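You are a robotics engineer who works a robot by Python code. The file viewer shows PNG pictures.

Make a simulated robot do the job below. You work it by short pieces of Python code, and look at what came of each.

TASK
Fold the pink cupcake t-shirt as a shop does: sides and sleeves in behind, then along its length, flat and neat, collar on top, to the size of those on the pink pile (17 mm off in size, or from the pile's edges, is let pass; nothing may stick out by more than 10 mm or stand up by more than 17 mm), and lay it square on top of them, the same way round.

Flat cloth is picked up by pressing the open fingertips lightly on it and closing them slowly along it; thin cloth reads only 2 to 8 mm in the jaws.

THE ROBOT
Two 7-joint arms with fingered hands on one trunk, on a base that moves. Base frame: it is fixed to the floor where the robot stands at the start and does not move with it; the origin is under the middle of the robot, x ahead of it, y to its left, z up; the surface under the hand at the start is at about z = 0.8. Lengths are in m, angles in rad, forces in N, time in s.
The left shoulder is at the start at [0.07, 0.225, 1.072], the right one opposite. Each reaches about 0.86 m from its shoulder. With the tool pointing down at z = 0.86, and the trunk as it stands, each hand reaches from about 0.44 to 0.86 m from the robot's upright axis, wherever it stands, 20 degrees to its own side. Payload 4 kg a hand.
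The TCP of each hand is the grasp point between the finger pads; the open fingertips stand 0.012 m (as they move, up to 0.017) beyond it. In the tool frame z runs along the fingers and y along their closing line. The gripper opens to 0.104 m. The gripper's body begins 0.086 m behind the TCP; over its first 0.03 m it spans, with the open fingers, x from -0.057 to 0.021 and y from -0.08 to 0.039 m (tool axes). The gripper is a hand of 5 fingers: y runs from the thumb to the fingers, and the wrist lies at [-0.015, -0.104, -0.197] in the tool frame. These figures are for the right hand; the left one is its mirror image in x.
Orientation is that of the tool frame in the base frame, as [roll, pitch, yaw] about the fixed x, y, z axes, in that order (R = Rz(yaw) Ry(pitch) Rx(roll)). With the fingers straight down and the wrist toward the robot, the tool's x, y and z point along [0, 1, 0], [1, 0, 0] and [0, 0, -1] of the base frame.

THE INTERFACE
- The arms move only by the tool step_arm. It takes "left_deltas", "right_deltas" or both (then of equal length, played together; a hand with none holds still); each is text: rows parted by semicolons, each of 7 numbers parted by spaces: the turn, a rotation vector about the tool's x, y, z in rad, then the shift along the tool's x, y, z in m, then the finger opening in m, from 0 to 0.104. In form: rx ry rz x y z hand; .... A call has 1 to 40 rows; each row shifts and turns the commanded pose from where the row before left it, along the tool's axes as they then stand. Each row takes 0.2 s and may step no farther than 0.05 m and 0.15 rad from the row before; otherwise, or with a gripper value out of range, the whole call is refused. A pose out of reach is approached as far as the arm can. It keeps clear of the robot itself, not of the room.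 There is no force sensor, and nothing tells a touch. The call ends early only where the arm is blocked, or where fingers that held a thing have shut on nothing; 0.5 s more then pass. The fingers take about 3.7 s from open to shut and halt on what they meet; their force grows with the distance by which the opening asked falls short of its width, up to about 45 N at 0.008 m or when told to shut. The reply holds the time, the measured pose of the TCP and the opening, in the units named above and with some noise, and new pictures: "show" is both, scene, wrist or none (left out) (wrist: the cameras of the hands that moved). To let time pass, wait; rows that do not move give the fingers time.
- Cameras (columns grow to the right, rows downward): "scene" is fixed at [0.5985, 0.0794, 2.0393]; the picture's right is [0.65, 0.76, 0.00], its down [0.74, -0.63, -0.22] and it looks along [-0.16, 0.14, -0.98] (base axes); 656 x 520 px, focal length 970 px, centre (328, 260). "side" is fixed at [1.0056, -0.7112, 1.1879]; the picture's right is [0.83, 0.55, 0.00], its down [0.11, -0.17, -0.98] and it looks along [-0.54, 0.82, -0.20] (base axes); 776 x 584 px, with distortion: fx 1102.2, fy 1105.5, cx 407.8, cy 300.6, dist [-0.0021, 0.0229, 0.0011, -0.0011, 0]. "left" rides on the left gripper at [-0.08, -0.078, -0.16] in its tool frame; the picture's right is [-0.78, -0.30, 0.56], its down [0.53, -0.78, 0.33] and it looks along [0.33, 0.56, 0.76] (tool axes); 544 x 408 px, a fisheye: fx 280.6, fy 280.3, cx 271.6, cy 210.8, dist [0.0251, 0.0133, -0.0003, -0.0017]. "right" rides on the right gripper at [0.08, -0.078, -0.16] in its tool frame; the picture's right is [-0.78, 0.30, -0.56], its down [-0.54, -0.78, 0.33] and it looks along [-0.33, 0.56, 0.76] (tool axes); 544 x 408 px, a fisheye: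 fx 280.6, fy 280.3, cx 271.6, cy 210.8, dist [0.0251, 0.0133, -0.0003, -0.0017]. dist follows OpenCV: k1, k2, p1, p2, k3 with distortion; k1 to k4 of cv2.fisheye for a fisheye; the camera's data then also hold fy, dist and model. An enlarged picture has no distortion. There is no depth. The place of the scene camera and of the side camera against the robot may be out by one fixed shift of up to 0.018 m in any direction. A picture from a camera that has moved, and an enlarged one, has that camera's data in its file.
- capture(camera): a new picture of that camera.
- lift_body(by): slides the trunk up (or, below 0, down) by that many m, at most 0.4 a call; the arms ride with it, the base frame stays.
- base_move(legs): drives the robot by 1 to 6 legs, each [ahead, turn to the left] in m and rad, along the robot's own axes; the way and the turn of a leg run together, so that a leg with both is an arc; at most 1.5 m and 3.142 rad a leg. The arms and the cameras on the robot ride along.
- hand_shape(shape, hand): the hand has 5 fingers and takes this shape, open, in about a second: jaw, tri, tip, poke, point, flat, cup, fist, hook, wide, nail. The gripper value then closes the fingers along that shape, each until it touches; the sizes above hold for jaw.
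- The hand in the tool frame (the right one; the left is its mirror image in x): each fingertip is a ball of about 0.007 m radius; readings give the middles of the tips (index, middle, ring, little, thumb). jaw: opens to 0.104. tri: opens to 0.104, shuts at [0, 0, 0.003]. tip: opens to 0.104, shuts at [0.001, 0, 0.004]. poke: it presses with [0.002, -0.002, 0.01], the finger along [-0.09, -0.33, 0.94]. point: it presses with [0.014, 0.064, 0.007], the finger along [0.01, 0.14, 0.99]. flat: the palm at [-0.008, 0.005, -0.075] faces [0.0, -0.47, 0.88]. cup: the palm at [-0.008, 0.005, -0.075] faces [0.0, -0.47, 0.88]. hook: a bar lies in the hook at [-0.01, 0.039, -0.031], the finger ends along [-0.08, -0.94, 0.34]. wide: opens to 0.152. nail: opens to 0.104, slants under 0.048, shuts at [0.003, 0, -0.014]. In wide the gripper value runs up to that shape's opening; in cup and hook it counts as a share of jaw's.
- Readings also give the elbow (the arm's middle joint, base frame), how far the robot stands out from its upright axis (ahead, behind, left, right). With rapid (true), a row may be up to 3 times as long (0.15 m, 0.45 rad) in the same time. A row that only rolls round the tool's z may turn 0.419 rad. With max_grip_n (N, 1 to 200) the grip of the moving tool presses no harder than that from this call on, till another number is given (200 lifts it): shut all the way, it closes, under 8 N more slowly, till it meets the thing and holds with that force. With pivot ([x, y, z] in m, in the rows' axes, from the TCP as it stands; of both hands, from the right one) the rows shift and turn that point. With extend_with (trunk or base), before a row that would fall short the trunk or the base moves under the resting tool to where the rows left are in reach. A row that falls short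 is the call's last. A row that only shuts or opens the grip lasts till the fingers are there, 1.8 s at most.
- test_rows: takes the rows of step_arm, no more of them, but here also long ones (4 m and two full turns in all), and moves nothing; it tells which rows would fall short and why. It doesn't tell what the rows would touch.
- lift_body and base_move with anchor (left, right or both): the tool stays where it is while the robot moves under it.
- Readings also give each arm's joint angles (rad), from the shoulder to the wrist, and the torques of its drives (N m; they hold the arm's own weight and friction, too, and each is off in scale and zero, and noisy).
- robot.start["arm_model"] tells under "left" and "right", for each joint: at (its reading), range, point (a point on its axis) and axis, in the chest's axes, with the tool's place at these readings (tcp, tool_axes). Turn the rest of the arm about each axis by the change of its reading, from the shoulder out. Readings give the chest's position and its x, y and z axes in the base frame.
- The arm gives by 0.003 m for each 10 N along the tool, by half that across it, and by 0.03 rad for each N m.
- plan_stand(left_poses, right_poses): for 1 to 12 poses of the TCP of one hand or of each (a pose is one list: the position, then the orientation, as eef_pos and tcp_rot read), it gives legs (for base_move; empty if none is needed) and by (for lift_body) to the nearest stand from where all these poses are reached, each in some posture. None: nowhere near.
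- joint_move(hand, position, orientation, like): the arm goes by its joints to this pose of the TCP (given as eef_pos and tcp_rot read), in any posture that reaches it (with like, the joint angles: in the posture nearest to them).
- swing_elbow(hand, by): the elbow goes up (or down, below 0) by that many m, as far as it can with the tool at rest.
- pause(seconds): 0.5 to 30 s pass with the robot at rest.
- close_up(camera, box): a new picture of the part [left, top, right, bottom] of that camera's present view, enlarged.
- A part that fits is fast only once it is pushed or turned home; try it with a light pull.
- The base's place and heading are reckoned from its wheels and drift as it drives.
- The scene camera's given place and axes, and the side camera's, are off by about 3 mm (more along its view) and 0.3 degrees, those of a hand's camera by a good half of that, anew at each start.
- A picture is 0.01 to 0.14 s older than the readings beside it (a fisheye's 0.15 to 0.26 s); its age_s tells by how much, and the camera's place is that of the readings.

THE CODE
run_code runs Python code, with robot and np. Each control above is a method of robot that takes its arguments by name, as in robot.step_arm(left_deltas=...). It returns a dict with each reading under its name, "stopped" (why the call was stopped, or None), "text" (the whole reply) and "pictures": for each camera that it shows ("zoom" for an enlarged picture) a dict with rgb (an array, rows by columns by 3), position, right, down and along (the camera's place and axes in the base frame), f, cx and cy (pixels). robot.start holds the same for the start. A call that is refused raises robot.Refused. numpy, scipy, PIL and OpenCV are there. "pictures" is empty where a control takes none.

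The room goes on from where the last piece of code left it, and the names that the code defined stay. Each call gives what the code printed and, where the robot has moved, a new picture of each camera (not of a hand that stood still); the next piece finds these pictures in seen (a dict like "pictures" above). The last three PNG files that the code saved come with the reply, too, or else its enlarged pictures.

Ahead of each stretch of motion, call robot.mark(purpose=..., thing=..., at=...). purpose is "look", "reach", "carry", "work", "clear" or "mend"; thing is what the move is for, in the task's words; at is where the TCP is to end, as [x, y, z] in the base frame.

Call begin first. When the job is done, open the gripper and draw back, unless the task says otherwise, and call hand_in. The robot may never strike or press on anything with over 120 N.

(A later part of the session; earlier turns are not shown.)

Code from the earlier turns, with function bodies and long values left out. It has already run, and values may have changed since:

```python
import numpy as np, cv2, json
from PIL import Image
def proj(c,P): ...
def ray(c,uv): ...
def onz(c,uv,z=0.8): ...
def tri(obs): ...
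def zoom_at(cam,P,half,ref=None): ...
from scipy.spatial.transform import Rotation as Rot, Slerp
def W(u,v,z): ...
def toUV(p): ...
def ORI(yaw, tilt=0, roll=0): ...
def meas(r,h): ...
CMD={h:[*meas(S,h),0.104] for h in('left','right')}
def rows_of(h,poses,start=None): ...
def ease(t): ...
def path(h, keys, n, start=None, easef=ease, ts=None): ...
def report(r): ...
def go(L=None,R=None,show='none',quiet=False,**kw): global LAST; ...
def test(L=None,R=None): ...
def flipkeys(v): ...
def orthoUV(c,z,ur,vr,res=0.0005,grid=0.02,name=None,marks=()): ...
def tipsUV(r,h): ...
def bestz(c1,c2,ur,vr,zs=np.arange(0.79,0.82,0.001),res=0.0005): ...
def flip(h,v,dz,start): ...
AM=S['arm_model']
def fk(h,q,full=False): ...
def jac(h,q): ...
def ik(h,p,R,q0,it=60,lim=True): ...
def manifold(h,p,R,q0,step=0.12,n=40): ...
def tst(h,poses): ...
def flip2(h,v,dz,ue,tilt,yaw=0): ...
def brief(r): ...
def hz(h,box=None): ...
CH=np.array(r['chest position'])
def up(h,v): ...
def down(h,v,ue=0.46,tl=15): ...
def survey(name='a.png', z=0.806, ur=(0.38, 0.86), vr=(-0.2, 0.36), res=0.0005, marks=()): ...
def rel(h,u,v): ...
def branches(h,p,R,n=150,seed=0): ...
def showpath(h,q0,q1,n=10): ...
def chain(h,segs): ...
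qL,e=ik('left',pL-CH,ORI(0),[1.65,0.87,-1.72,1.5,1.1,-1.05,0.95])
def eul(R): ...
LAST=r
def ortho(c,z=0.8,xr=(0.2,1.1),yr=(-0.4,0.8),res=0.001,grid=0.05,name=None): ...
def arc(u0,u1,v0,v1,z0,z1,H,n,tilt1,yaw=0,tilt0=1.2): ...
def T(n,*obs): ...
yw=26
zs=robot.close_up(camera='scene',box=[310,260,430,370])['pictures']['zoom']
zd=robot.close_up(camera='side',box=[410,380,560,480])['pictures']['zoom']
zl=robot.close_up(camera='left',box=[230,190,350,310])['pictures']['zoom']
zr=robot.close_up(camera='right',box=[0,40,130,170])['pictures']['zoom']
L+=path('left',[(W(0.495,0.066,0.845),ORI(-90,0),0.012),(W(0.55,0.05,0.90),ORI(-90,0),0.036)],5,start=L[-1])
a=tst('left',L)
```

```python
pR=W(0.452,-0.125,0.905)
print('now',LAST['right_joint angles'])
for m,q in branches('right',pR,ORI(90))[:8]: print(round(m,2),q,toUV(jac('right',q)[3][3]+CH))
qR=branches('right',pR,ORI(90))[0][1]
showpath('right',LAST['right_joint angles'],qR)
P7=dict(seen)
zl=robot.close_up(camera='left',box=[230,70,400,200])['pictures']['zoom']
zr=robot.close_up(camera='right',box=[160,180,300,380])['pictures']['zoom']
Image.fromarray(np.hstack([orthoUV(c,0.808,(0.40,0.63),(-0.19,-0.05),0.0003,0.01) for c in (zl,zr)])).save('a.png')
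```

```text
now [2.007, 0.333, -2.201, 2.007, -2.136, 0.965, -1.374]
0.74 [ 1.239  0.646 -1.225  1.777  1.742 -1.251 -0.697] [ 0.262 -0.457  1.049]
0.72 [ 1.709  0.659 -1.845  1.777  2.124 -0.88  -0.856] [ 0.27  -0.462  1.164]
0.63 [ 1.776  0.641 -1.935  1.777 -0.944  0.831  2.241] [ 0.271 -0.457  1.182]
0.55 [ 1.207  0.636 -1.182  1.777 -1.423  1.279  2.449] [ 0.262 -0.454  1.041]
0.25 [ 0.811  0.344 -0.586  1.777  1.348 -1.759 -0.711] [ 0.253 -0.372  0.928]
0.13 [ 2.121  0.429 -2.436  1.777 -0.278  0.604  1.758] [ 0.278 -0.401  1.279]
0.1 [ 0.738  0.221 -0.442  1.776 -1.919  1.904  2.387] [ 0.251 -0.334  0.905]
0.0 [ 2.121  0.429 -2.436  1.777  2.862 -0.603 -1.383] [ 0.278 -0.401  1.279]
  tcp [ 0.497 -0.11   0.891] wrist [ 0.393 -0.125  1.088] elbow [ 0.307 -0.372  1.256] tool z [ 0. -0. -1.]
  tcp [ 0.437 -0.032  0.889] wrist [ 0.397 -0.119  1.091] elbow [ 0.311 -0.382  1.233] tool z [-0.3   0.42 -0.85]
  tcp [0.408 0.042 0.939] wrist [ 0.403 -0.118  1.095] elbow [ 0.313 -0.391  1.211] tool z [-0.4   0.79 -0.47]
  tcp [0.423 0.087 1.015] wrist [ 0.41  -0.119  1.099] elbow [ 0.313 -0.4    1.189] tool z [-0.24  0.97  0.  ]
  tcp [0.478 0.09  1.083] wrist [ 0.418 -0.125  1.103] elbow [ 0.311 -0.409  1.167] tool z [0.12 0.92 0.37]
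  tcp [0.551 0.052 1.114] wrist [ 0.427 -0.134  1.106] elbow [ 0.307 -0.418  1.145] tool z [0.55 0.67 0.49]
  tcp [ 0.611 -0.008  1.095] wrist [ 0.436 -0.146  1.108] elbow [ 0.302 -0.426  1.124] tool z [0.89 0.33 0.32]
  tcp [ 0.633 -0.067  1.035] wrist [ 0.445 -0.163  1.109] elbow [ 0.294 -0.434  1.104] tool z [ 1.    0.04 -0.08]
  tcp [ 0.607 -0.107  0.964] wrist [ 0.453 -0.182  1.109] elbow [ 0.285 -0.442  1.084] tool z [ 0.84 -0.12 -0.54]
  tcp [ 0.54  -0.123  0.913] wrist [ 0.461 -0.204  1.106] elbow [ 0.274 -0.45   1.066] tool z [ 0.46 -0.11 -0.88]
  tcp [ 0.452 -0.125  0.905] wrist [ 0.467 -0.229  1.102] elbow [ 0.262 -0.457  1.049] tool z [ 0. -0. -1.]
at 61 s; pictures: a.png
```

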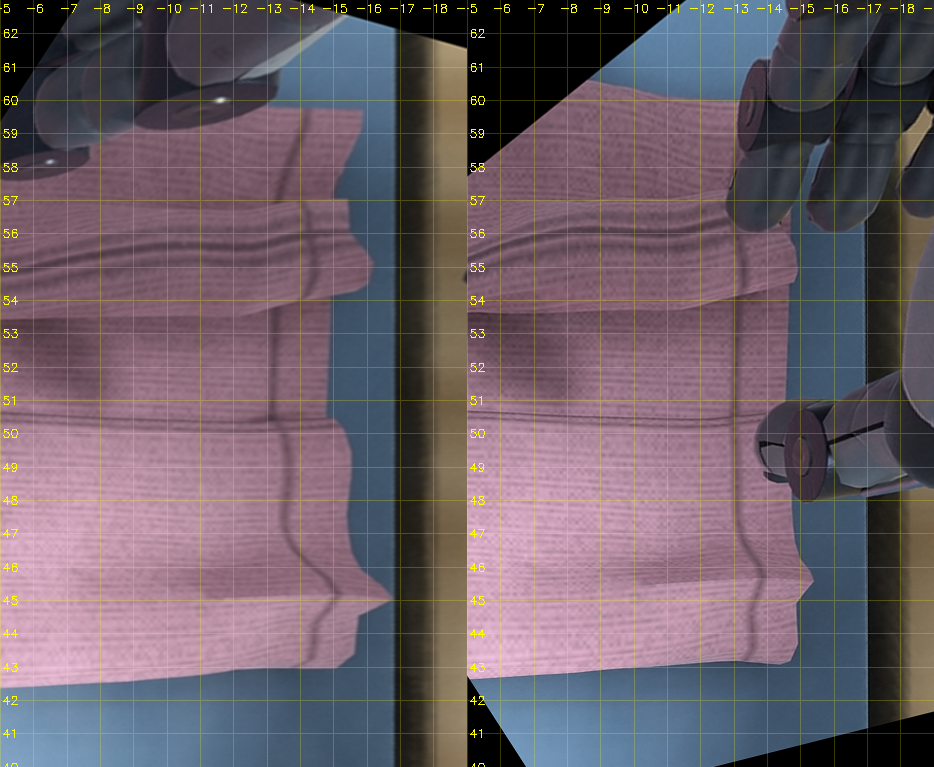

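```python
q2=np.array([1.776,0.641,-1.935,1.777,-0.944,0.831,2.241])
def showpath(h,q0,q1,n=10):
    sx=1 if h=='right' else -1
    for t in np.linspace(0,1,n+1):
        q=np.array(q0)+(np.array(q1)-np.array(q0))*t; p,R,pts,_=fk(h,q,True)
        print('  tcp',toUV(p+CH),'wrist',toUV(pts[5]+CH),'cam',toUV(p+CH+R@np.array([0.08*sx,-0.078,-0.16])),'tool z',toUV(R[:,2]).round(2))
showpath('right',LAST['right_joint angles'],q2)
for nm,pose in [('pinch',(W(0.452,-0.125,0.813),ORI(90))),('top',(W(0.452,0.07,1.0),ORI(90,-12))),('end',(W(0.452,0.25,0.85),ORI(90,-25)))]:
    q,e=ik('right',pose[0]-CH,pose[1],q2); print(nm,e)
    ms=manifold('right',pose[0]-CH,pose[1],q,0.25)
    for q in ms[::2]: print('   ',q,toUV(jac('right',q)[3][3]+CH))
```

```text
tcp [ 0.497 -0.11   0.891] wrist [ 0.393 -0.125  1.088] cam [ 0.419 -0.03   1.051] tool z [ 0. -0. -1.]
  tcp [ 0.496 -0.099  0.891] wrist [ 0.401 -0.131  1.091] cam [ 0.461 -0.046  1.075] tool z [-0.04  0.29 -0.96]
  tcp [ 0.5   -0.093  0.894] wrist [ 0.409 -0.138  1.093] cam [ 0.498 -0.081  1.089] tool z [ 0.04  0.52 -0.85]
  tcp [ 0.507 -0.093  0.897] wrist [ 0.417 -0.147  1.095] cam [ 0.521 -0.129  1.088] tool z [ 0.2   0.66 -0.73]
  tcp [ 0.513 -0.099  0.899] wrist [ 0.425 -0.156  1.097] cam [ 0.526 -0.18   1.076] tool z [ 0.4   0.67 -0.63]
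  tcp [ 0.516 -0.11   0.898] wrist [ 0.433 -0.166  1.099] cam [ 0.511 -0.224  1.057] tool z [ 0.58  0.56 -0.59]
  tcp [ 0.512 -0.122  0.895] wrist [ 0.441 -0.177  1.1  ] cam [ 0.479 -0.252  1.037] tool z [ 0.68  0.38 -0.62]
  tcp [ 0.502 -0.132  0.892] wrist [ 0.448 -0.189  1.101] cam [ 0.44  -0.261  1.025] tool z [ 0.67  0.18 -0.72]
  tcp [ 0.486 -0.136  0.89 ] wrist [ 0.455 -0.201  1.102] cam [ 0.403 -0.251  1.024] tool z [ 0.53  0.02 -0.85]
  tcp [ 0.468 -0.134  0.894] wrist [ 0.461 -0.215  1.102] cam [ 0.378 -0.229  1.039] tool z [ 0.29 -0.05 -0.96]
  tcp [ 0.452 -0.125  0.905] wrist [ 0.467 -0.229  1.102] cam [ 0.372 -0.203  1.065] tool z [-0. -0. -1.]
pinch 3.2187809868927693e-07
    [ 1.931  0.365 -2.503  1.709 -0.193  0.466  1.564] [ 0.31  -0.387  1.227]
    [ 1.837  0.463 -2.343  1.709 -0.549  0.517  1.838] [ 0.302 -0.414  1.198]
    [ 1.697  0.559 -2.13   1.709 -0.876  0.625  2.068] [ 0.291 -0.438  1.158]
    [ 1.501  0.632 -1.853  1.709 -1.149  0.786  2.222] [ 0.277 -0.455  1.107]
    [ 1.266  0.655 -1.534  1.709 -1.364  0.977  2.303] [ 0.261 -0.458  1.051]
    [ 1.023  0.615 -1.204  1.708 -1.549  1.186  2.33 ] [ 0.245 -0.446  0.993]
    [ 0.803  0.507 -0.884  1.708 -1.732  1.414  2.313] [ 0.228 -0.414  0.936]
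    [ 0.631  0.333 -0.594  1.708 -1.933  1.655  2.249] [ 0.214 -0.362  0.887]
    [ 0.519  0.115 -0.34   1.708 -2.169  1.884  2.127] [ 0.205 -0.293  0.856]
top 5.458369958809804e-08
    [ 2.501 -0.338 -2.509  1.46   0.338  0.787  1.871] [ 0.247 -0.146  1.369]
    [ 2.389 -0.214 -2.345  1.46  -0.026  0.759  2.119] [ 0.272 -0.188  1.356]
    [ 2.26  -0.109 -2.171  1.46  -0.386  0.795  2.363] [ 0.297 -0.224  1.331]
    [ 2.103 -0.023 -1.97   1.46  -0.731  0.896  2.578] [ 0.321 -0.254  1.293]
    [ 1.912  0.032 -1.733  1.46  -1.045  1.06   2.738] [ 0.343 -0.275  1.24 ]
    [ 1.697  0.039 -1.471  1.46  -1.325  1.272  2.831] [ 0.358 -0.279  1.176]
    [ 1.479 -0.014 -1.201  1.46  -1.585  1.509  2.859] [ 0.362 -0.264  1.109]
    [ 1.277 -0.124 -0.942  1.46  -1.847  1.75   2.824] [ 0.353 -0.228  1.049]
    [ 1.107 -0.278 -0.708  1.46  -2.133  1.97   2.722] [ 0.333 -0.178  1.006]
end 0.3290088286677292
at 61 s; pictures: none, as the robot has not moved
```

```python
for nm,pose in [('end',(W(0.452,0.25,0.85),ORI(90,-8))),('stroke',(W(0.452,0.31,0.85),ORI(90,3)))]:
    q,e=ik('right',pose[0]-CH,pose[1],[2.1,-0.4,-1.97,1.0,-0.7,0.9,2.5]); print(nm,e)
    ms=manifold('right',pose[0]-CH,pose[1],q,0.25)
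    for q in ms[::2]: print('   ',q,toUV(jac('right',q)[3][3]+CH))
    for m,q in branches('right',*pose,n=80)[:5]: print(' br',round(m,2),q,toUV(jac('right',q)[3][3]+CH))
```

```text
end 0.11496655128948513
stroke 0.19245358097432647
at 61 s; pictures: none, as the robot has not moved
```

```python
def pl(p,R): return list(map(float,p))+eul(R)
Lp=[(W(0.565,-0.125,0.813),ORI(-90)),(W(0.565,0.07,1.0),ORI(-90,12)),(W(0.565,0.25,0.85),ORI(-90,20)),(W(0.565,0.32,0.85),ORI(-90,0)),(W(0.51,0.09,0.82),ORI(-90)),(W(0.74,0.45,1.08),ORI(-5,15)),(W(0.57,0.46,0.87),ORI(-5,20))]
Rp=[(W(0.452,-0.125,0.813),ORI(90)),(W(0.452,0.07,1.0),ORI(90,-8)),(W(0.452,0.25,0.85),ORI(90,-15)),(W(0.452,0.32,0.85),ORI(90,0))]
print(robot.plan_stand(left_poses=[pl(*x) for x in Lp],right_poses=[pl(*x) for x in Rp])['text'])
def best(h,p,R,hd,seeds):
    Q=Rot.from_euler('z',np.radians(hd)).as_matrix(); rg=np.array(AM[h]['range']); bm=(-1,None)
    for s in seeds:
        q,e=ik(h,Q.T@(p-CH),Q.T@R,s)
        if e<1e-3:
            for q in manifold(h,Q.T@(p-CH),Q.T@R,q,0.25,12):
                m=np.minimum(q-rg[:,0],rg[:,1]-q).min()
                if m>bm[0]: bm=(m,q)
    return bm
for hd in(12,16,20):
    print('heading',hd)
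    for p,R in Rp: m,q=best('right',p,R,hd,[q2,[2.1,-0.2,-1.97,1.2,-0.7,0.9,2.5]]); print('  R',round(m,2),q)
    for p,R in Lp: m,q=best('left',p,R,hd,[LAST['left_joint angles'],qL]); print('  L',round(m,2),q)
```

```text
legs: [[0.0, 1.107], [0.1677, 0.0], [0.0, -1.107]]
by: -0.1
heading 12
  R 0.61 [ 0.586  0.748 -0.655  1.9   -1.731  1.392  2.38 ]
  R 0.4 [ 2.24   0.227 -2.166  1.717 -0.637  0.695  2.584]
  R 0.11 [ 1.291 -0.284 -1.391  1.04  -1.841  1.278  2.893]
  R 0.06 [ 1.383 -0.337 -1.6    0.936 -1.544  0.87   2.824]
  L 0.37 [ 1.319 -0.029 -1.539  0.936  1.8   -0.962 -0.813]
  L 0.78 [ 1.441  0.554 -1.235  1.366  2.046 -1.231 -0.88 ]
  L 0.63 [ 1.088  0.776 -1.106  1.086  2.216 -1.375 -1.516]
  L 0.68 [ 1.382  0.854 -1.517  1.127  2.146 -1.327 -1.469]
  L 0.94 [ 1.322  0.642 -1.564  1.574  1.848 -0.954 -0.857]
  L 0.84 [ 1.446  0.707 -0.761  0.875  1.112 -1.136 -0.147]
  L 0.8 [ 1.317  1.402 -1.629  1.718  0.95  -0.329  0.615]
heading 16
  R 0.56 [ 0.468  0.804 -0.526  1.958 -1.736  1.399  2.389]
  R 0.36 [ 2.273  0.308 -2.208  1.786 -0.671  0.672  2.631]
  R 0.15 [ 1.077 -0.255 -1.071  1.139 -2.188  1.494  2.856]
  R 0.14 [ 1.182 -0.256 -1.279  1.044 -1.929  1.071  2.864]
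  L 0.25 [ 1.34  -0.156 -1.589  0.802  1.892 -0.971 -0.905]
  L 0.75 [ 1.445  0.434 -1.226  1.277  2.035 -1.262 -0.913]
  L 0.61 [ 1.147  0.656 -1.162  0.99   2.216 -1.399 -1.54 ]
  L 0.66 [ 1.437  0.726 -1.608  1.035  2.203 -1.326 -1.512]
  L 0.93 [ 1.323  0.533 -1.558  1.498  1.857 -0.984 -0.89 ]
  L 0.72 [ 1.387  0.402 -0.208  0.757  0.644 -1.272 -0.341]
  L 0.84 [ 1.325  1.288 -1.615  1.672  0.981 -0.352  0.572]
heading 20
  R 0.5 [ 0.294  0.773 -0.293  2.011 -1.786  1.49   2.377]
  R 0.31 [ 2.31   0.389 -2.252  1.853 -0.71   0.654  2.68 ]
  R 0.15 [ 1.903 -0.248 -2.284  1.232 -0.758  0.636  2.814]
  R 0.17 [ 1.734 -0.224 -2.12   1.144 -0.946  0.494  2.836]
  L 0.11 [ 1.328 -0.296 -1.568  0.637  1.909 -1.02  -1.001]
  L 0.73 [ 1.513  0.331 -1.335  1.18   2.13  -1.236 -0.986]
  L 0.58 [ 1.227  0.538 -1.286  0.877  2.283 -1.405 -1.594]
  L 0.65 [ 1.439  0.592 -1.604  0.926  2.201 -1.359 -1.541]
  L 0.83 [ 1.322  0.424 -1.549  1.417  1.865 -1.016 -0.928]
  L 0.57 [ 1.46   0.178  0.171  0.601  0.277 -1.258 -0.506]
  L 0.89 [ 1.337  1.172 -1.609  1.619  1.018 -0.369  0.525]
at 61 s; pictures: scene, side
```

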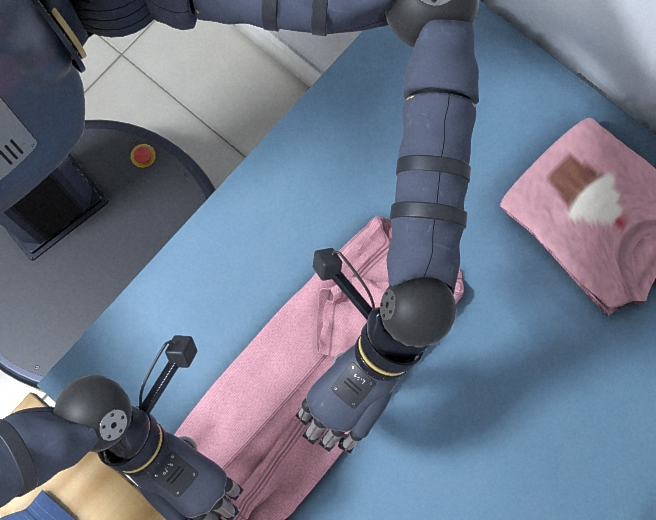

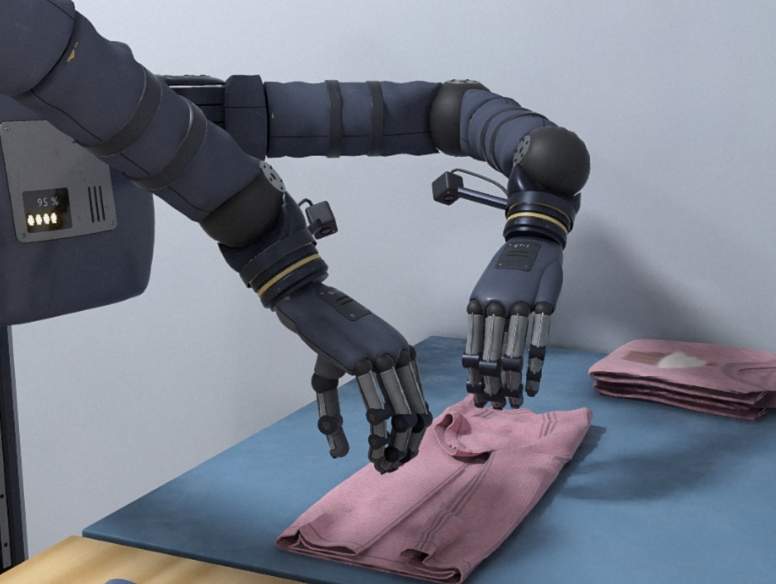

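```python
robot.mark(purpose='reach',thing='pink cupcake t-shirt, hem corners for the lengthwise fold',at=pR.tolist())
r=robot.base_move(legs=[[0.0,float(np.radians(16))]],anchor='both'); LAST=r
print(r['text'])
CH=np.array(r['chest position']); CQ=np.array(r['chest axes']).T
report(r)
```

```text
t: 64.0
left_eef_pos: [0.5351, 0.1399, 0.9005]
left_tcp_rot: [3.14, 0.002, 0.164]
left_opening: 0.0351
left_shape: jaw
left_fingertips: [[-0.006, 0.0255, 0.0043], [0.0112, 0.0249, 0.0035], [0.0269, 0.0255, 0.0002], [0.0426, 0.028, -0.0118], [0.0005, -0.0267, 0.0027]]
left_joint angles: [1.553, 0.375, -1.639, 1.325, 2.065, -1.042, -0.892]
left_joint torques: [19.69, 0.13, 8.05, 0.94, 0.61, 0.57, 0.05]
left_elbow: [0.278, 0.421, 1.121]
right_eef_pos: [0.5082, -0.0264, 0.8855]
right_tcp_rot: [-3.14, -0.005, 1.737]
right_opening: 0.0351
right_shape: jaw
right_fingertips: [[0.006, 0.0251, 0.0039], [-0.0108, 0.0253, 0.0038], [-0.0282, 0.0253, -0.0005], [-0.0422, 0.0273, -0.0119], [0.0009, -0.0266, 0.0032]]
right_joint angles: [2.107, 0.684, -2.36, 2.248, -2.239, 1.07, -1.248]
right_joint torques: [15.6, -0.05, 4.12, -0.78, -0.46, 0.39, -0.17]
right_elbow: [0.411, -0.321, 1.251]
trunk travel left (down, up): [-0.623, 0.317]
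robot x, y, heading: [0.0015, 0.0018, 0.281]
stands out: [0.64, 0.27, 0.4, 0.5]
chest position: [0.0003, 0.0002, 1.1278]
chest axes: [[0.9604, 0.2788, -0.0003], [-0.2788, 0.9604, -0.0001], [0.0003, 0.0002, 1.0]]
t 64.0 stopped None
left uvz [0.551 0.052 0.9  ] err mm [0.7 1.6 0.5] rot err [-0.002 -0.002 -0.002] open 0.0351 elbow [0.342 0.371 1.121]
   q [1.553, 0.375, -1.639, 1.325, 2.065, -1.042, -0.892] tau [19.69, 0.13, 8.05, 0.94, 0.61, 0.57, 0.05]
   tips [[-0.006, 0.0255, 0.0043], [0.0112, 0.0249, 0.0035], [0.0269, 0.0255, 0.0002], [0.0005, -0.0267, 0.0027]] low z [0.889 0.89  0.893 0.905 0.891]
right uvz [ 0.497 -0.108  0.885] err mm [0.3 1.8 0.5] rot err [ 0.002  0.005 -0.004] open 0.0351 elbow [ 0.354 -0.383  1.251]
   q [2.107, 0.684, -2.36, 2.248, -2.239, 1.07, -1.248] tau [15.6, -0.05, 4.12, -0.78, -0.46, 0.39, -0.17]
   tips [[0.006, 0.0251, 0.0039], [-0.0108, 0.0253, 0.0038], [-0.0282, 0.0253, -0.0005], [0.0009, -0.0266, 0.0032]] low z [0.875 0.875 0.879 0.89  0.875]
at 64 s; pictures: scene, side
```

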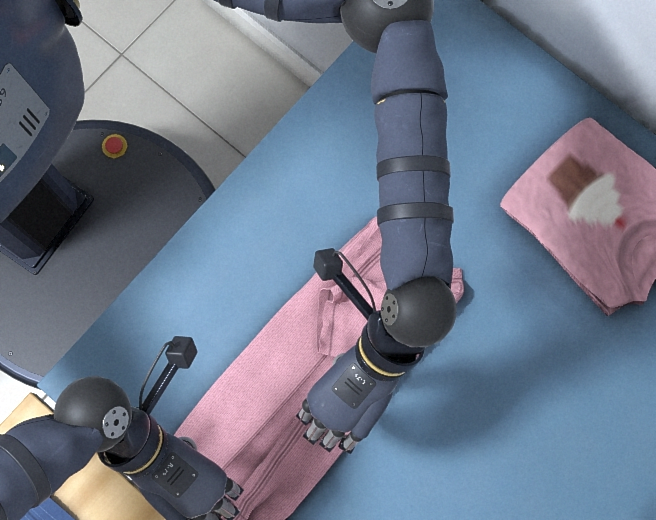

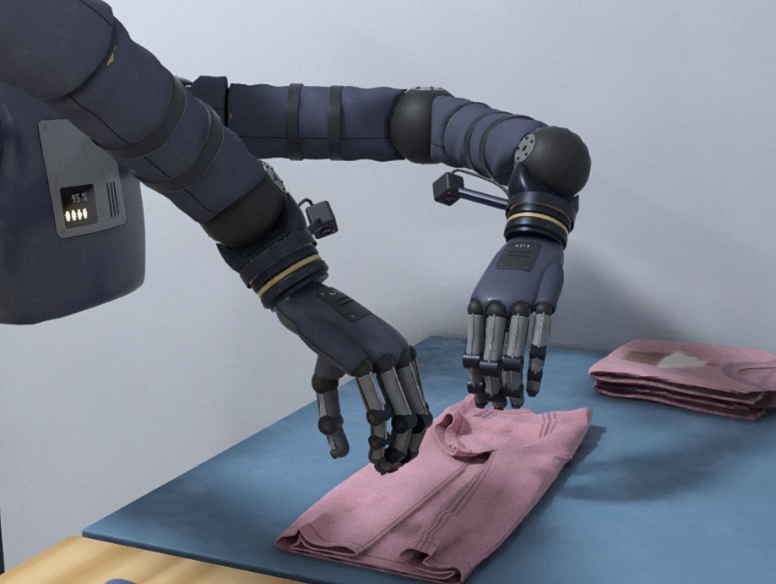

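```python
CMD['left'][0]=CMD['left'][0]+W(0.0007,0.0017,0); CMD['right'][0]=CMD['right'][0]+W(0.0005,0.0017,0)
def ikw(h,p,R,q0): return ik(h,CQ.T@(p-CH),CQ.T@R,q0)
def showpath(h,q0,q1,n=10):
    sx=1 if h=='right' else -1
    for t in np.linspace(0,1,n+1):
        q=np.array(q0)+(np.array(q1)-np.array(q0))*t; p,R,pts,_=fk(h,q,True); p=CQ@p+CH; R=CQ@R
        print('  tcp',toUV(p),'elbow',toUV(CQ@pts[3]+CH),'cam',toUV(p+R@np.array([0.08*sx,-0.078,-0.16])),'tool z',toUV(R[:,2]).round(2))
pR=W(0.455,-0.122,0.90)
qR,e=ikw('right',pR,ORI(90),[1.8,0.95,-2.0,2.0,-0.95,0.8,2.25]); print(qR,e); showpath('right',LAST['right_joint angles'],qR,8)
r=robot.joint_move(hand='right',position=pR.tolist(),orientation=eul(ORI(90)),like=qR.tolist()); LAST=r
CMD['right']=[pR,ORI(90),0.036]; report(r)
```

```text
[ 1.896  1.066 -2.068  2.019 -1.069  0.795  2.366] 7.047632838546028e-08
  tcp [ 0.497 -0.108  0.885] elbow [ 0.353 -0.383  1.251] cam [ 0.419 -0.03   1.046] tool z [-0.    0.01 -1.  ]
  tcp [ 0.495 -0.096  0.884] elbow [ 0.35  -0.396  1.241] cam [ 0.471 -0.052  1.073] tool z [-0.04  0.35 -0.94]
  tcp [ 0.501 -0.09   0.887] elbow [ 0.345 -0.408  1.23 ] cam [ 0.512 -0.102  1.082] tool z [ 0.09  0.6  -0.79]
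  tcp [ 0.509 -0.094  0.89 ] elbow [ 0.339 -0.42   1.22 ] cam [ 0.528 -0.164  1.071] tool z [ 0.33  0.68 -0.66]
  tcp [ 0.513 -0.107  0.89 ] elbow [ 0.333 -0.431  1.21 ] cam [ 0.513 -0.22   1.049] tool z [ 0.56  0.57 -0.6 ]
  tcp [ 0.508 -0.121  0.886] elbow [ 0.325 -0.443  1.201] cam [ 0.473 -0.253  1.026] tool z [ 0.67  0.34 -0.66]
  tcp [ 0.494 -0.131  0.883] elbow [ 0.317 -0.453  1.192] cam [ 0.424 -0.255  1.017] tool z [ 0.6   0.1  -0.79]
  tcp [ 0.474 -0.132  0.887] elbow [ 0.308 -0.463  1.183] cam [ 0.386 -0.233  1.028] tool z [ 0.35 -0.04 -0.93]
  tcp [ 0.455 -0.122  0.9  ] elbow [ 0.298 -0.473  1.175] cam [ 0.375 -0.2    1.06 ] tool z [-0. -0. -1.]
t 68.5 stopped None
left uvz [0.55  0.052 0.901] err mm [-0.2 -0.1  0.7] rot err [-0.002 -0.002 -0.002] open 0.0351 elbow [0.343 0.372 1.121]
   q [1.553, 0.375, -1.637, 1.325, 2.065, -1.044, -0.89] tau [19.56, -0.49, 8.19, 0.91, 0.64, 0.53, 0.03]
   tips [[-0.006, 0.0255, 0.0043], [0.0112, 0.0249, 0.0035], [0.0269, 0.0255, 0.0002], [0.0005, -0.0267, 0.0027]] low z [0.889 0.89  0.893 0.905 0.891]
right uvz [ 0.455 -0.123  0.9  ] err mm [-0.2 -0.6 -0.4] rot err [ 0.002 -0.003  0.006] open 0.0351 elbow [ 0.296 -0.474  1.172]
   q [1.885, 1.073, -2.054, 2.025, -1.084, 0.798, 2.379] tau [13.94, -1.59, 4.65, 1.02, 0.45, -0.48, -0.06]
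   tips [[0.006, 0.0251, 0.0039], [-0.0108, 0.0253, 0.0038], [-0.0282, 0.0253, -0.0005], [0.0009, -0.0266, 0.0032]] low z [0.889 0.889 0.893 0.905 0.889]
at 68 s; pictures: scene, right, side
```

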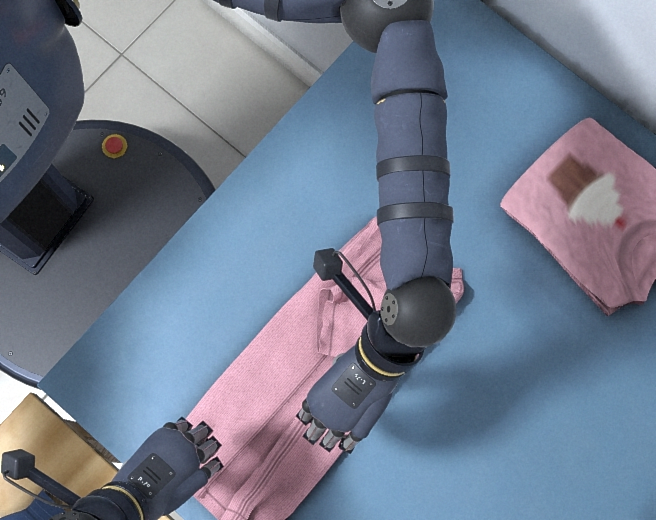

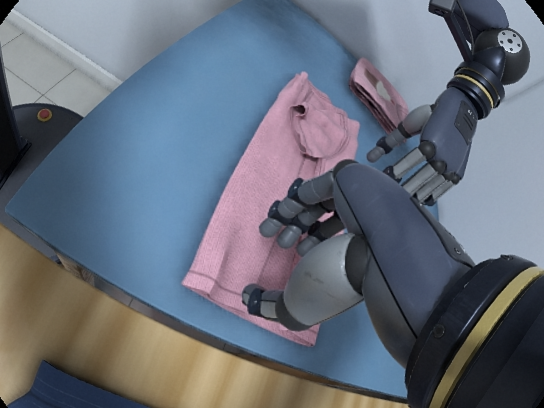

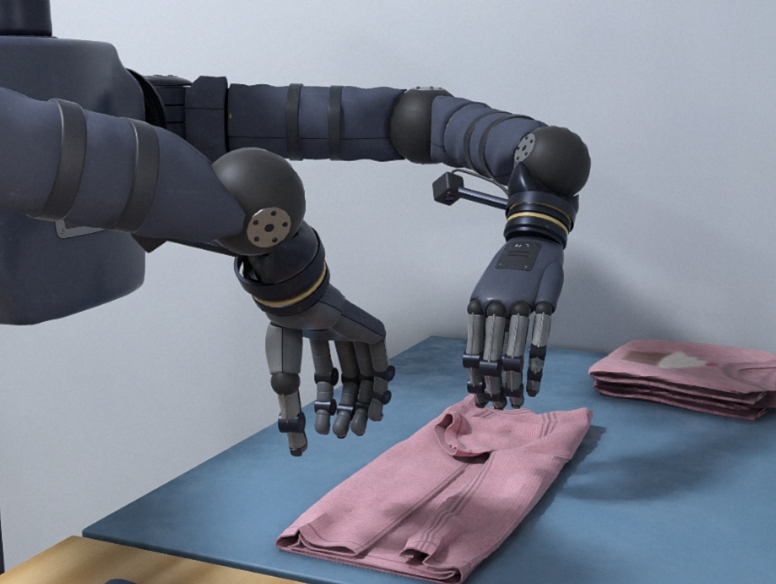

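```python
uL,uR,vH=0.568,0.456,-0.114
L=path('left',[(W(uL,-0.07,0.885),ORI(-90,1),0.042),(W(uL,vH,0.85),ORI(-90,1),0.042),(W(uL,vH,0.8215),ORI(-90,1),0.042)],11)
R=path('right',[(W(uR,vH,0.85),ORI(90,1),0.042),(W(uR,vH,0.8215),ORI(90,1),0.042)],11)
L.append((W(uL,vH,0.816),ORI(-90,1),0.042)); R.append((W(uR,vH,0.816),ORI(90,1),0.042))
def arc3(u,v0,v1,z0,z1,H,n,yaw,t0,t1):
    out=[]
    for i in range(1,n+1):
        s=0.4*i/n+0.6*ease(i/n); a=np.pi*s; k=(1-np.cos(a))/2
        out.append((W(u,v0+(v1-v0)*k,z0+(z1-z0)*s+H*np.sin(a)),ORI(yaw,t0+(t1-t0)*s),0.0))
    return out
test(L+arc3(uL,vH,0.225,0.816,0.86,0.13,22,-90,1,20)+[(W(uL,0.29,0.85),ORI(-90,3),0.04)],R+arc3(uR,vH,0.225,0.816,0.86,0.13,22,90,1,-18)+[(W(uR,0.29,0.85),ORI(90,-3),0.04)])
```

```text
left max step 0.0658 max turn 0.297
right max step 0.0658 max turn 0.262
every row is in reach
left fingertips at the last pose, as now bent (base frame): [[0.511, 0.352, 0.848], [0.528, 0.354, 0.848], [0.544, 0.357, 0.852], [0.56, 0.358, 0.864], [0.509, 0.403, 0.846]]
right fingertips at the last pose, as now bent (base frame): [[0.393, 0.383, 0.845], [0.41, 0.386, 0.845], [0.427, 0.389, 0.849], [0.44, 0.394, 0.86], [0.407, 0.334, 0.848]]
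at 68 s; pictures: scene, side
```

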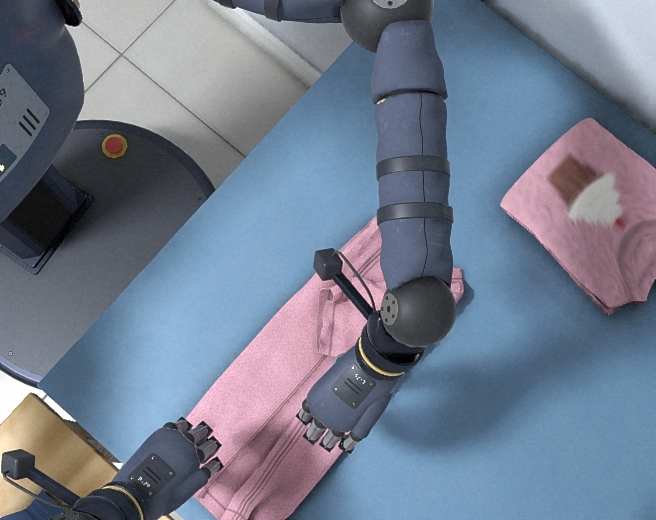

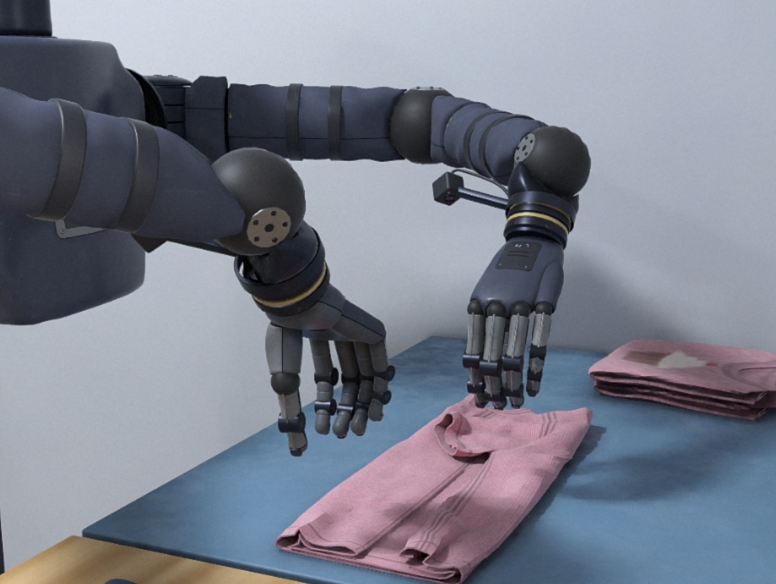

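```python
robot.mark(purpose='reach',thing='pink cupcake t-shirt, hem corners',at=L[-1][0].tolist())
r=go(L,R,quiet=True); brief(r)
Image.fromarray(np.hstack([hz('left')['rgb'],hz('right')['rgb']])).save('a.png')
Image.fromarray(robot.close_up(camera='side',box=[250,440,520,584])['pictures']['zoom']['rgb']).save('b.png')
```

```text
l cmd z 0.8160 err [-0.2 -0.7  1.6] rot [-0. -3. -2.] op 0.0405 tipz [4.3 3.4 0.8 3.1] tau [18.38 -1.35  6.15  1.49  0.39  0.52  0.07]
r cmd z 0.8160 err [-0.   0.1  0.2] rot [-0.  3.  4.] op 0.0408 tipz [ 4.1  4.1 -0.1  2.9] tau [14.47  0.35  4.66  1.35  0.25 -0.2  -0.03]
at 71 s; pictures: scene, right, left, side, a.png, b.png
```

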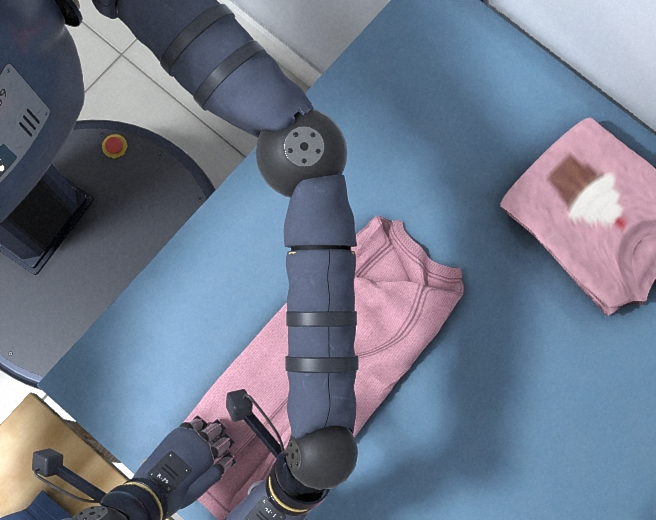

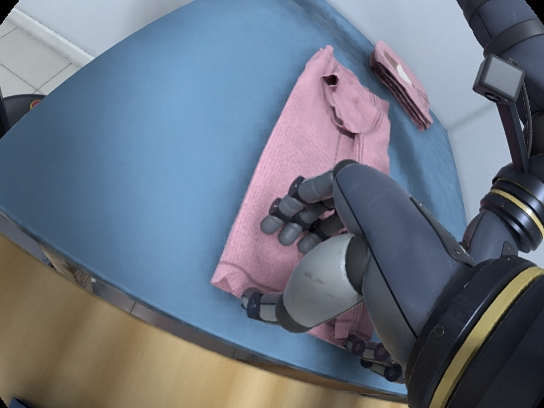

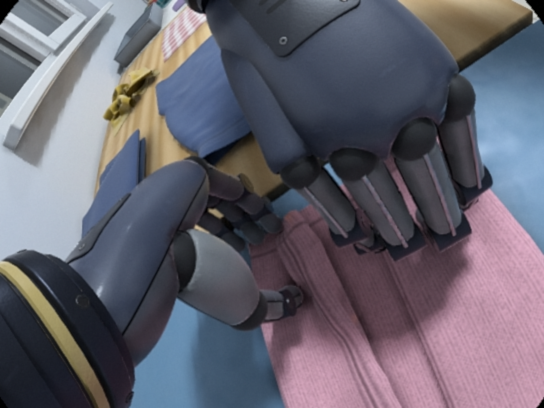

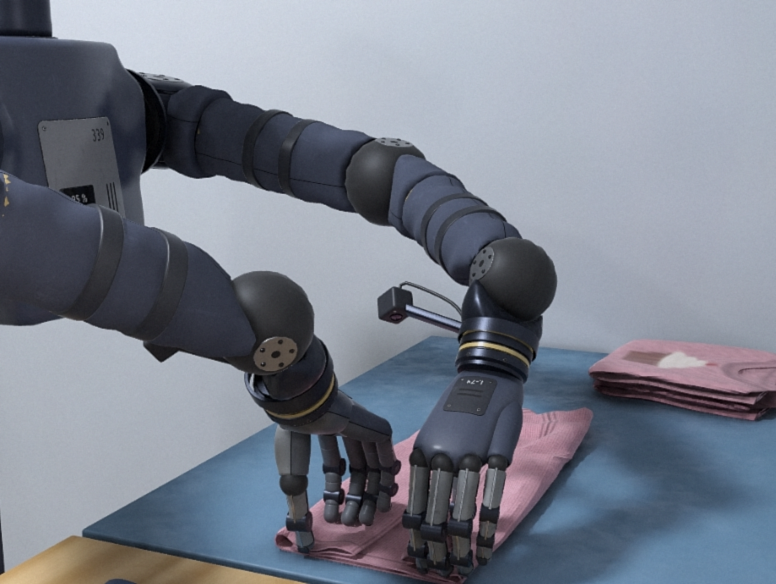

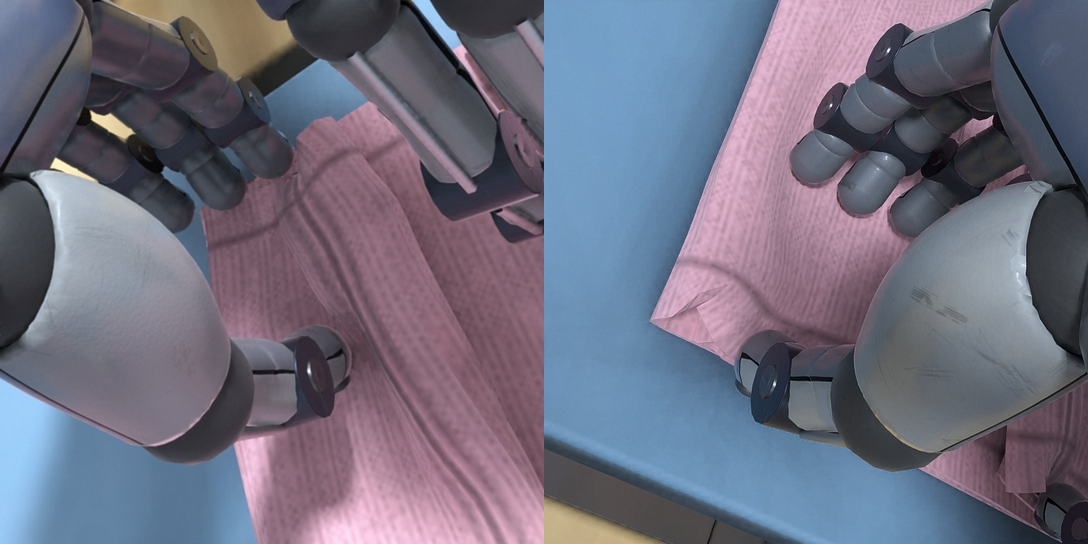

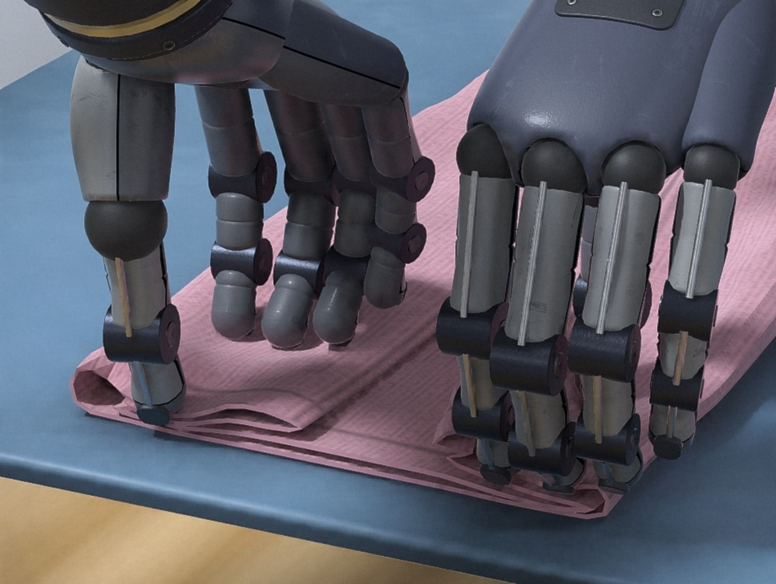

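```python
ops=[0.042,0.038,0.034,0.030,0.026,0.022,0.018,0.014,0.010,0.005,0.0,0.0]
r=go([(W(uL,vH,0.8155),ORI(-90,1),g) for g in ops],[(W(uR,vH,0.8138),ORI(90,1),g) for g in ops],quiet=True); brief(r); print(r['stopped'])
Image.fromarray(np.hstack([hz('left')['rgb'],hz('right')['rgb']])).save('a.png')
Image.fromarray(robot.close_up(camera='side',box=[250,440,520,584])['pictures']['zoom']['rgb']).save('b.png')
zc=survey('c.png',ur=(0.38,0.70))
```

```text
l cmd z 0.8155 err [-0.5 -0.7  1.4] rot [-0. -3.  0.] op 0.0081 tipz [3.6 3.  1.5 0.1] tau [19.27 -1.51  6.    1.04  0.48  0.42 -0.01]
r cmd z 0.8138 err [0.3 0.3 1.1] rot [-2.  2.  4.] op 0.0114 tipz [3.4 2.9 1.1 0. ] tau [13.61  0.58  4.05  1.15  0.32  0.11 -0.15]
None
at 75 s; pictures: scene, right, left, side, a.png, b.png, c.png
```

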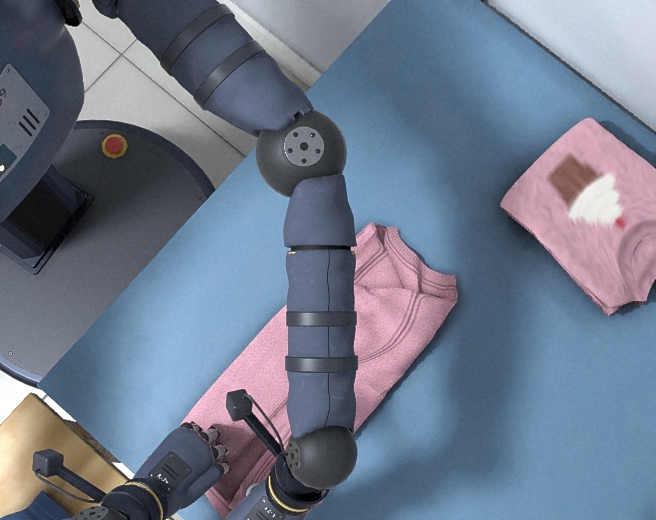

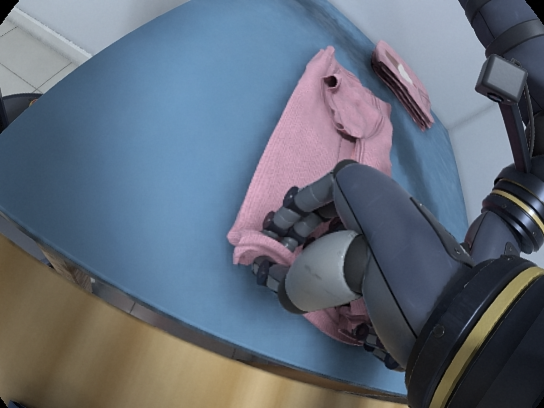

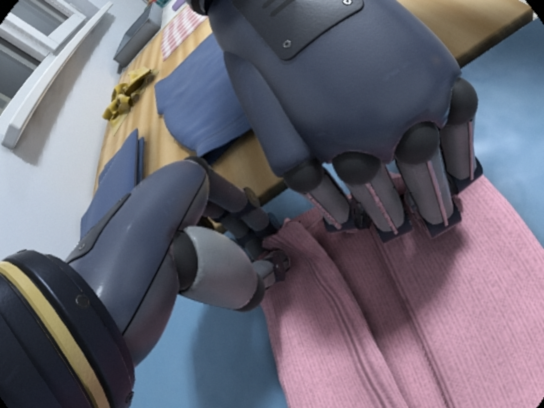

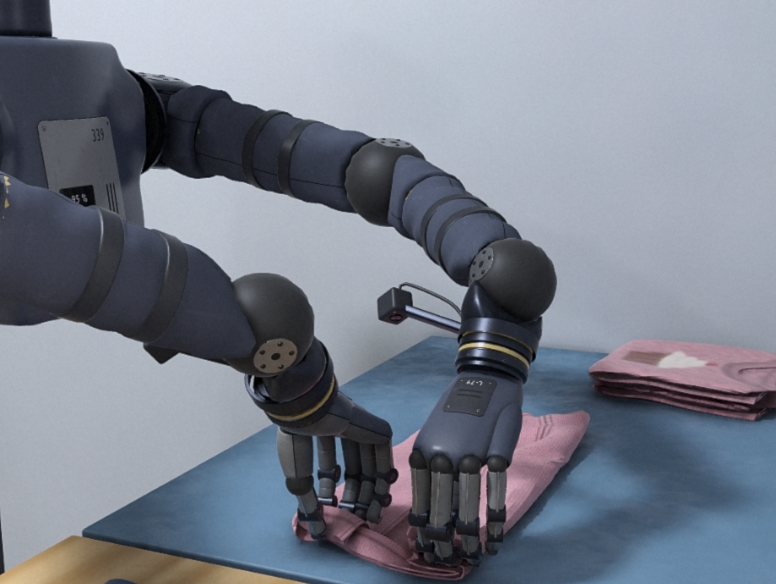

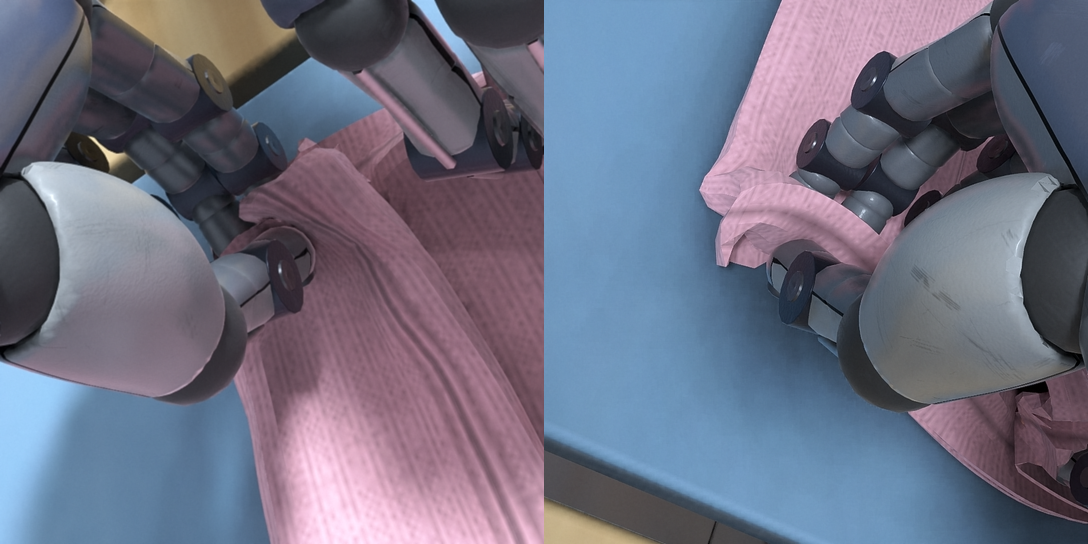

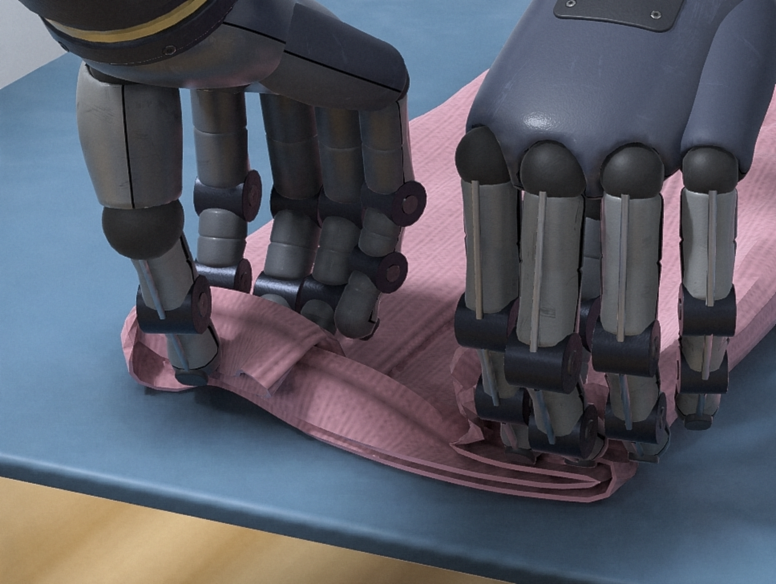

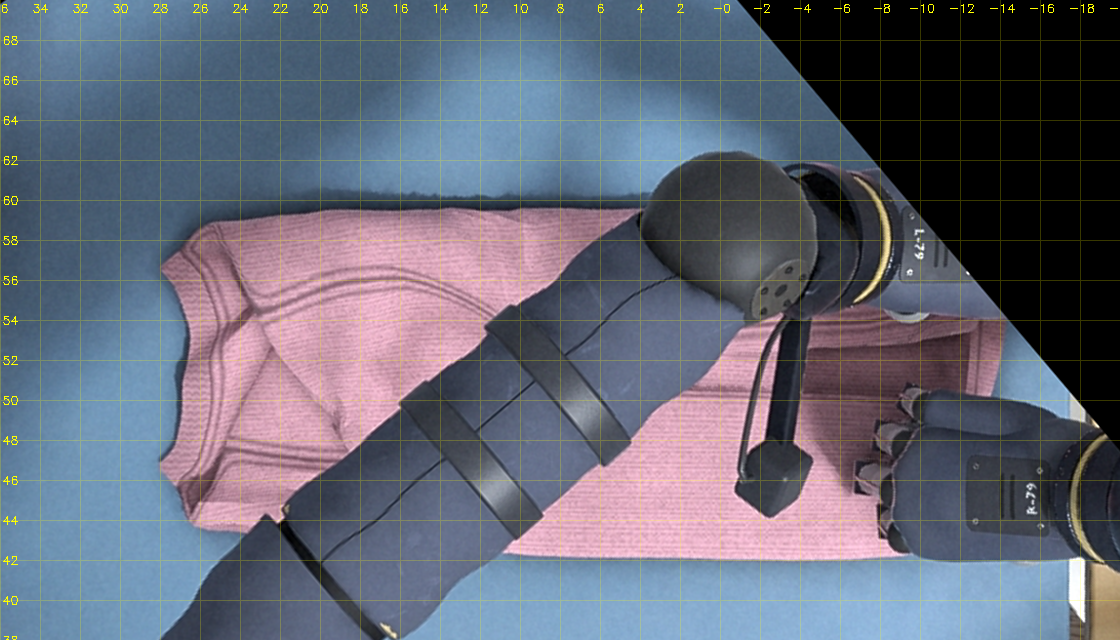

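```python
zd=robot.close_up(camera='side',box=[360,510,500,584])['pictures']['zoom']; Image.fromarray(zd['rgb']).save('a.png')
zr=robot.close_up(camera='right',box=[290,290,420,400])['pictures']['zoom']
Image.fromarray(np.hstack([orthoUV(c,0.803,(0.48,0.63),(-0.19,-0.08),0.00025,0.01) for c in (zr,zd)])).save('b.png')
print(tipsUV(LAST,'left'))
```

```text
[[ 0.562 -0.127  0.814]
 [ 0.579 -0.125  0.814]
 [ 0.596 -0.122  0.815]
 [ 0.611 -0.123  0.829]
 [ 0.566 -0.112  0.817]]
at 75 s; pictures: a.png, b.png
```

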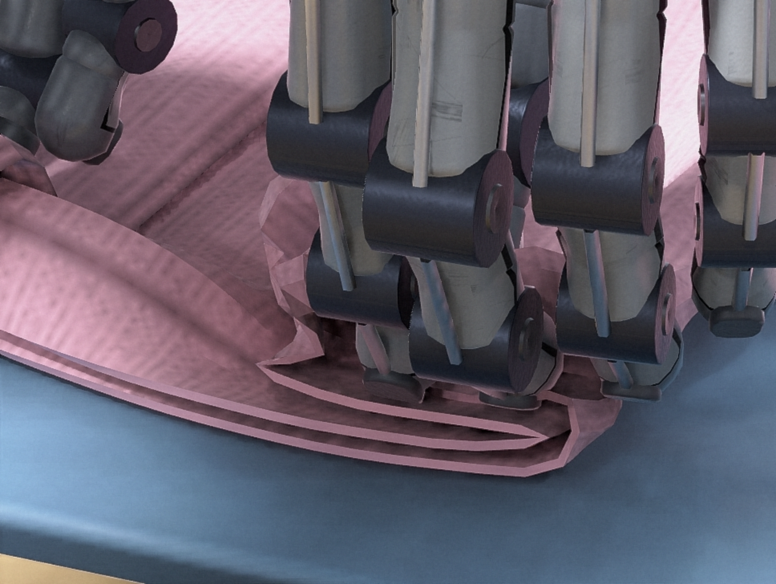

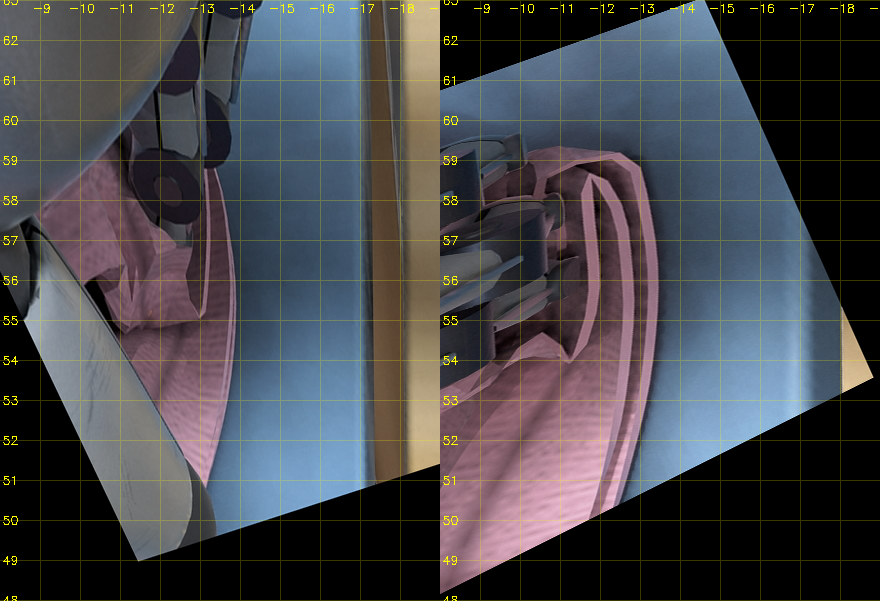

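```python
robot.mark(purpose='work',thing='pink cupcake t-shirt, fold along its length, hem to collar',at=W(uL,0.225,0.86).tolist())
L=path('left',[(W(uL,vH+0.014,0.868),ORI(-90,3),0)],6); R=path('right',[(W(uR,vH+0.014,0.867),ORI(90,-1),0)],6)
r=go(L,R,quiet=True); brief(r); print(r['stopped'])
Image.fromarray(np.hstack([hz('left')['rgb'],hz('right')['rgb']])).save('a.png')
Image.fromarray(robot.close_up(camera='side',box=[250,400,540,584])['pictures']['zoom']['rgb']).save('b.png')
```

```text
l cmd z 0.8680 err [-0.  -0.3  1.1] rot [-3. -2.  0.] op 0.0045 tipz [4.2 3.  0.5 0.6] tau [19.35 -1.63  7.22  0.89  0.63  0.57  0.01]
r cmd z 0.8670 err [-0.2 -0.4  0. ] rot [ 2. -0. -0.] op 0.0087 tipz [3.5 2.9 0.1 1.5] tau [15.14  0.04  5.12  0.82  0.53 -0.35 -0.15]
None
at 77 s; pictures: scene, right, left, side, a.png, b.png
```

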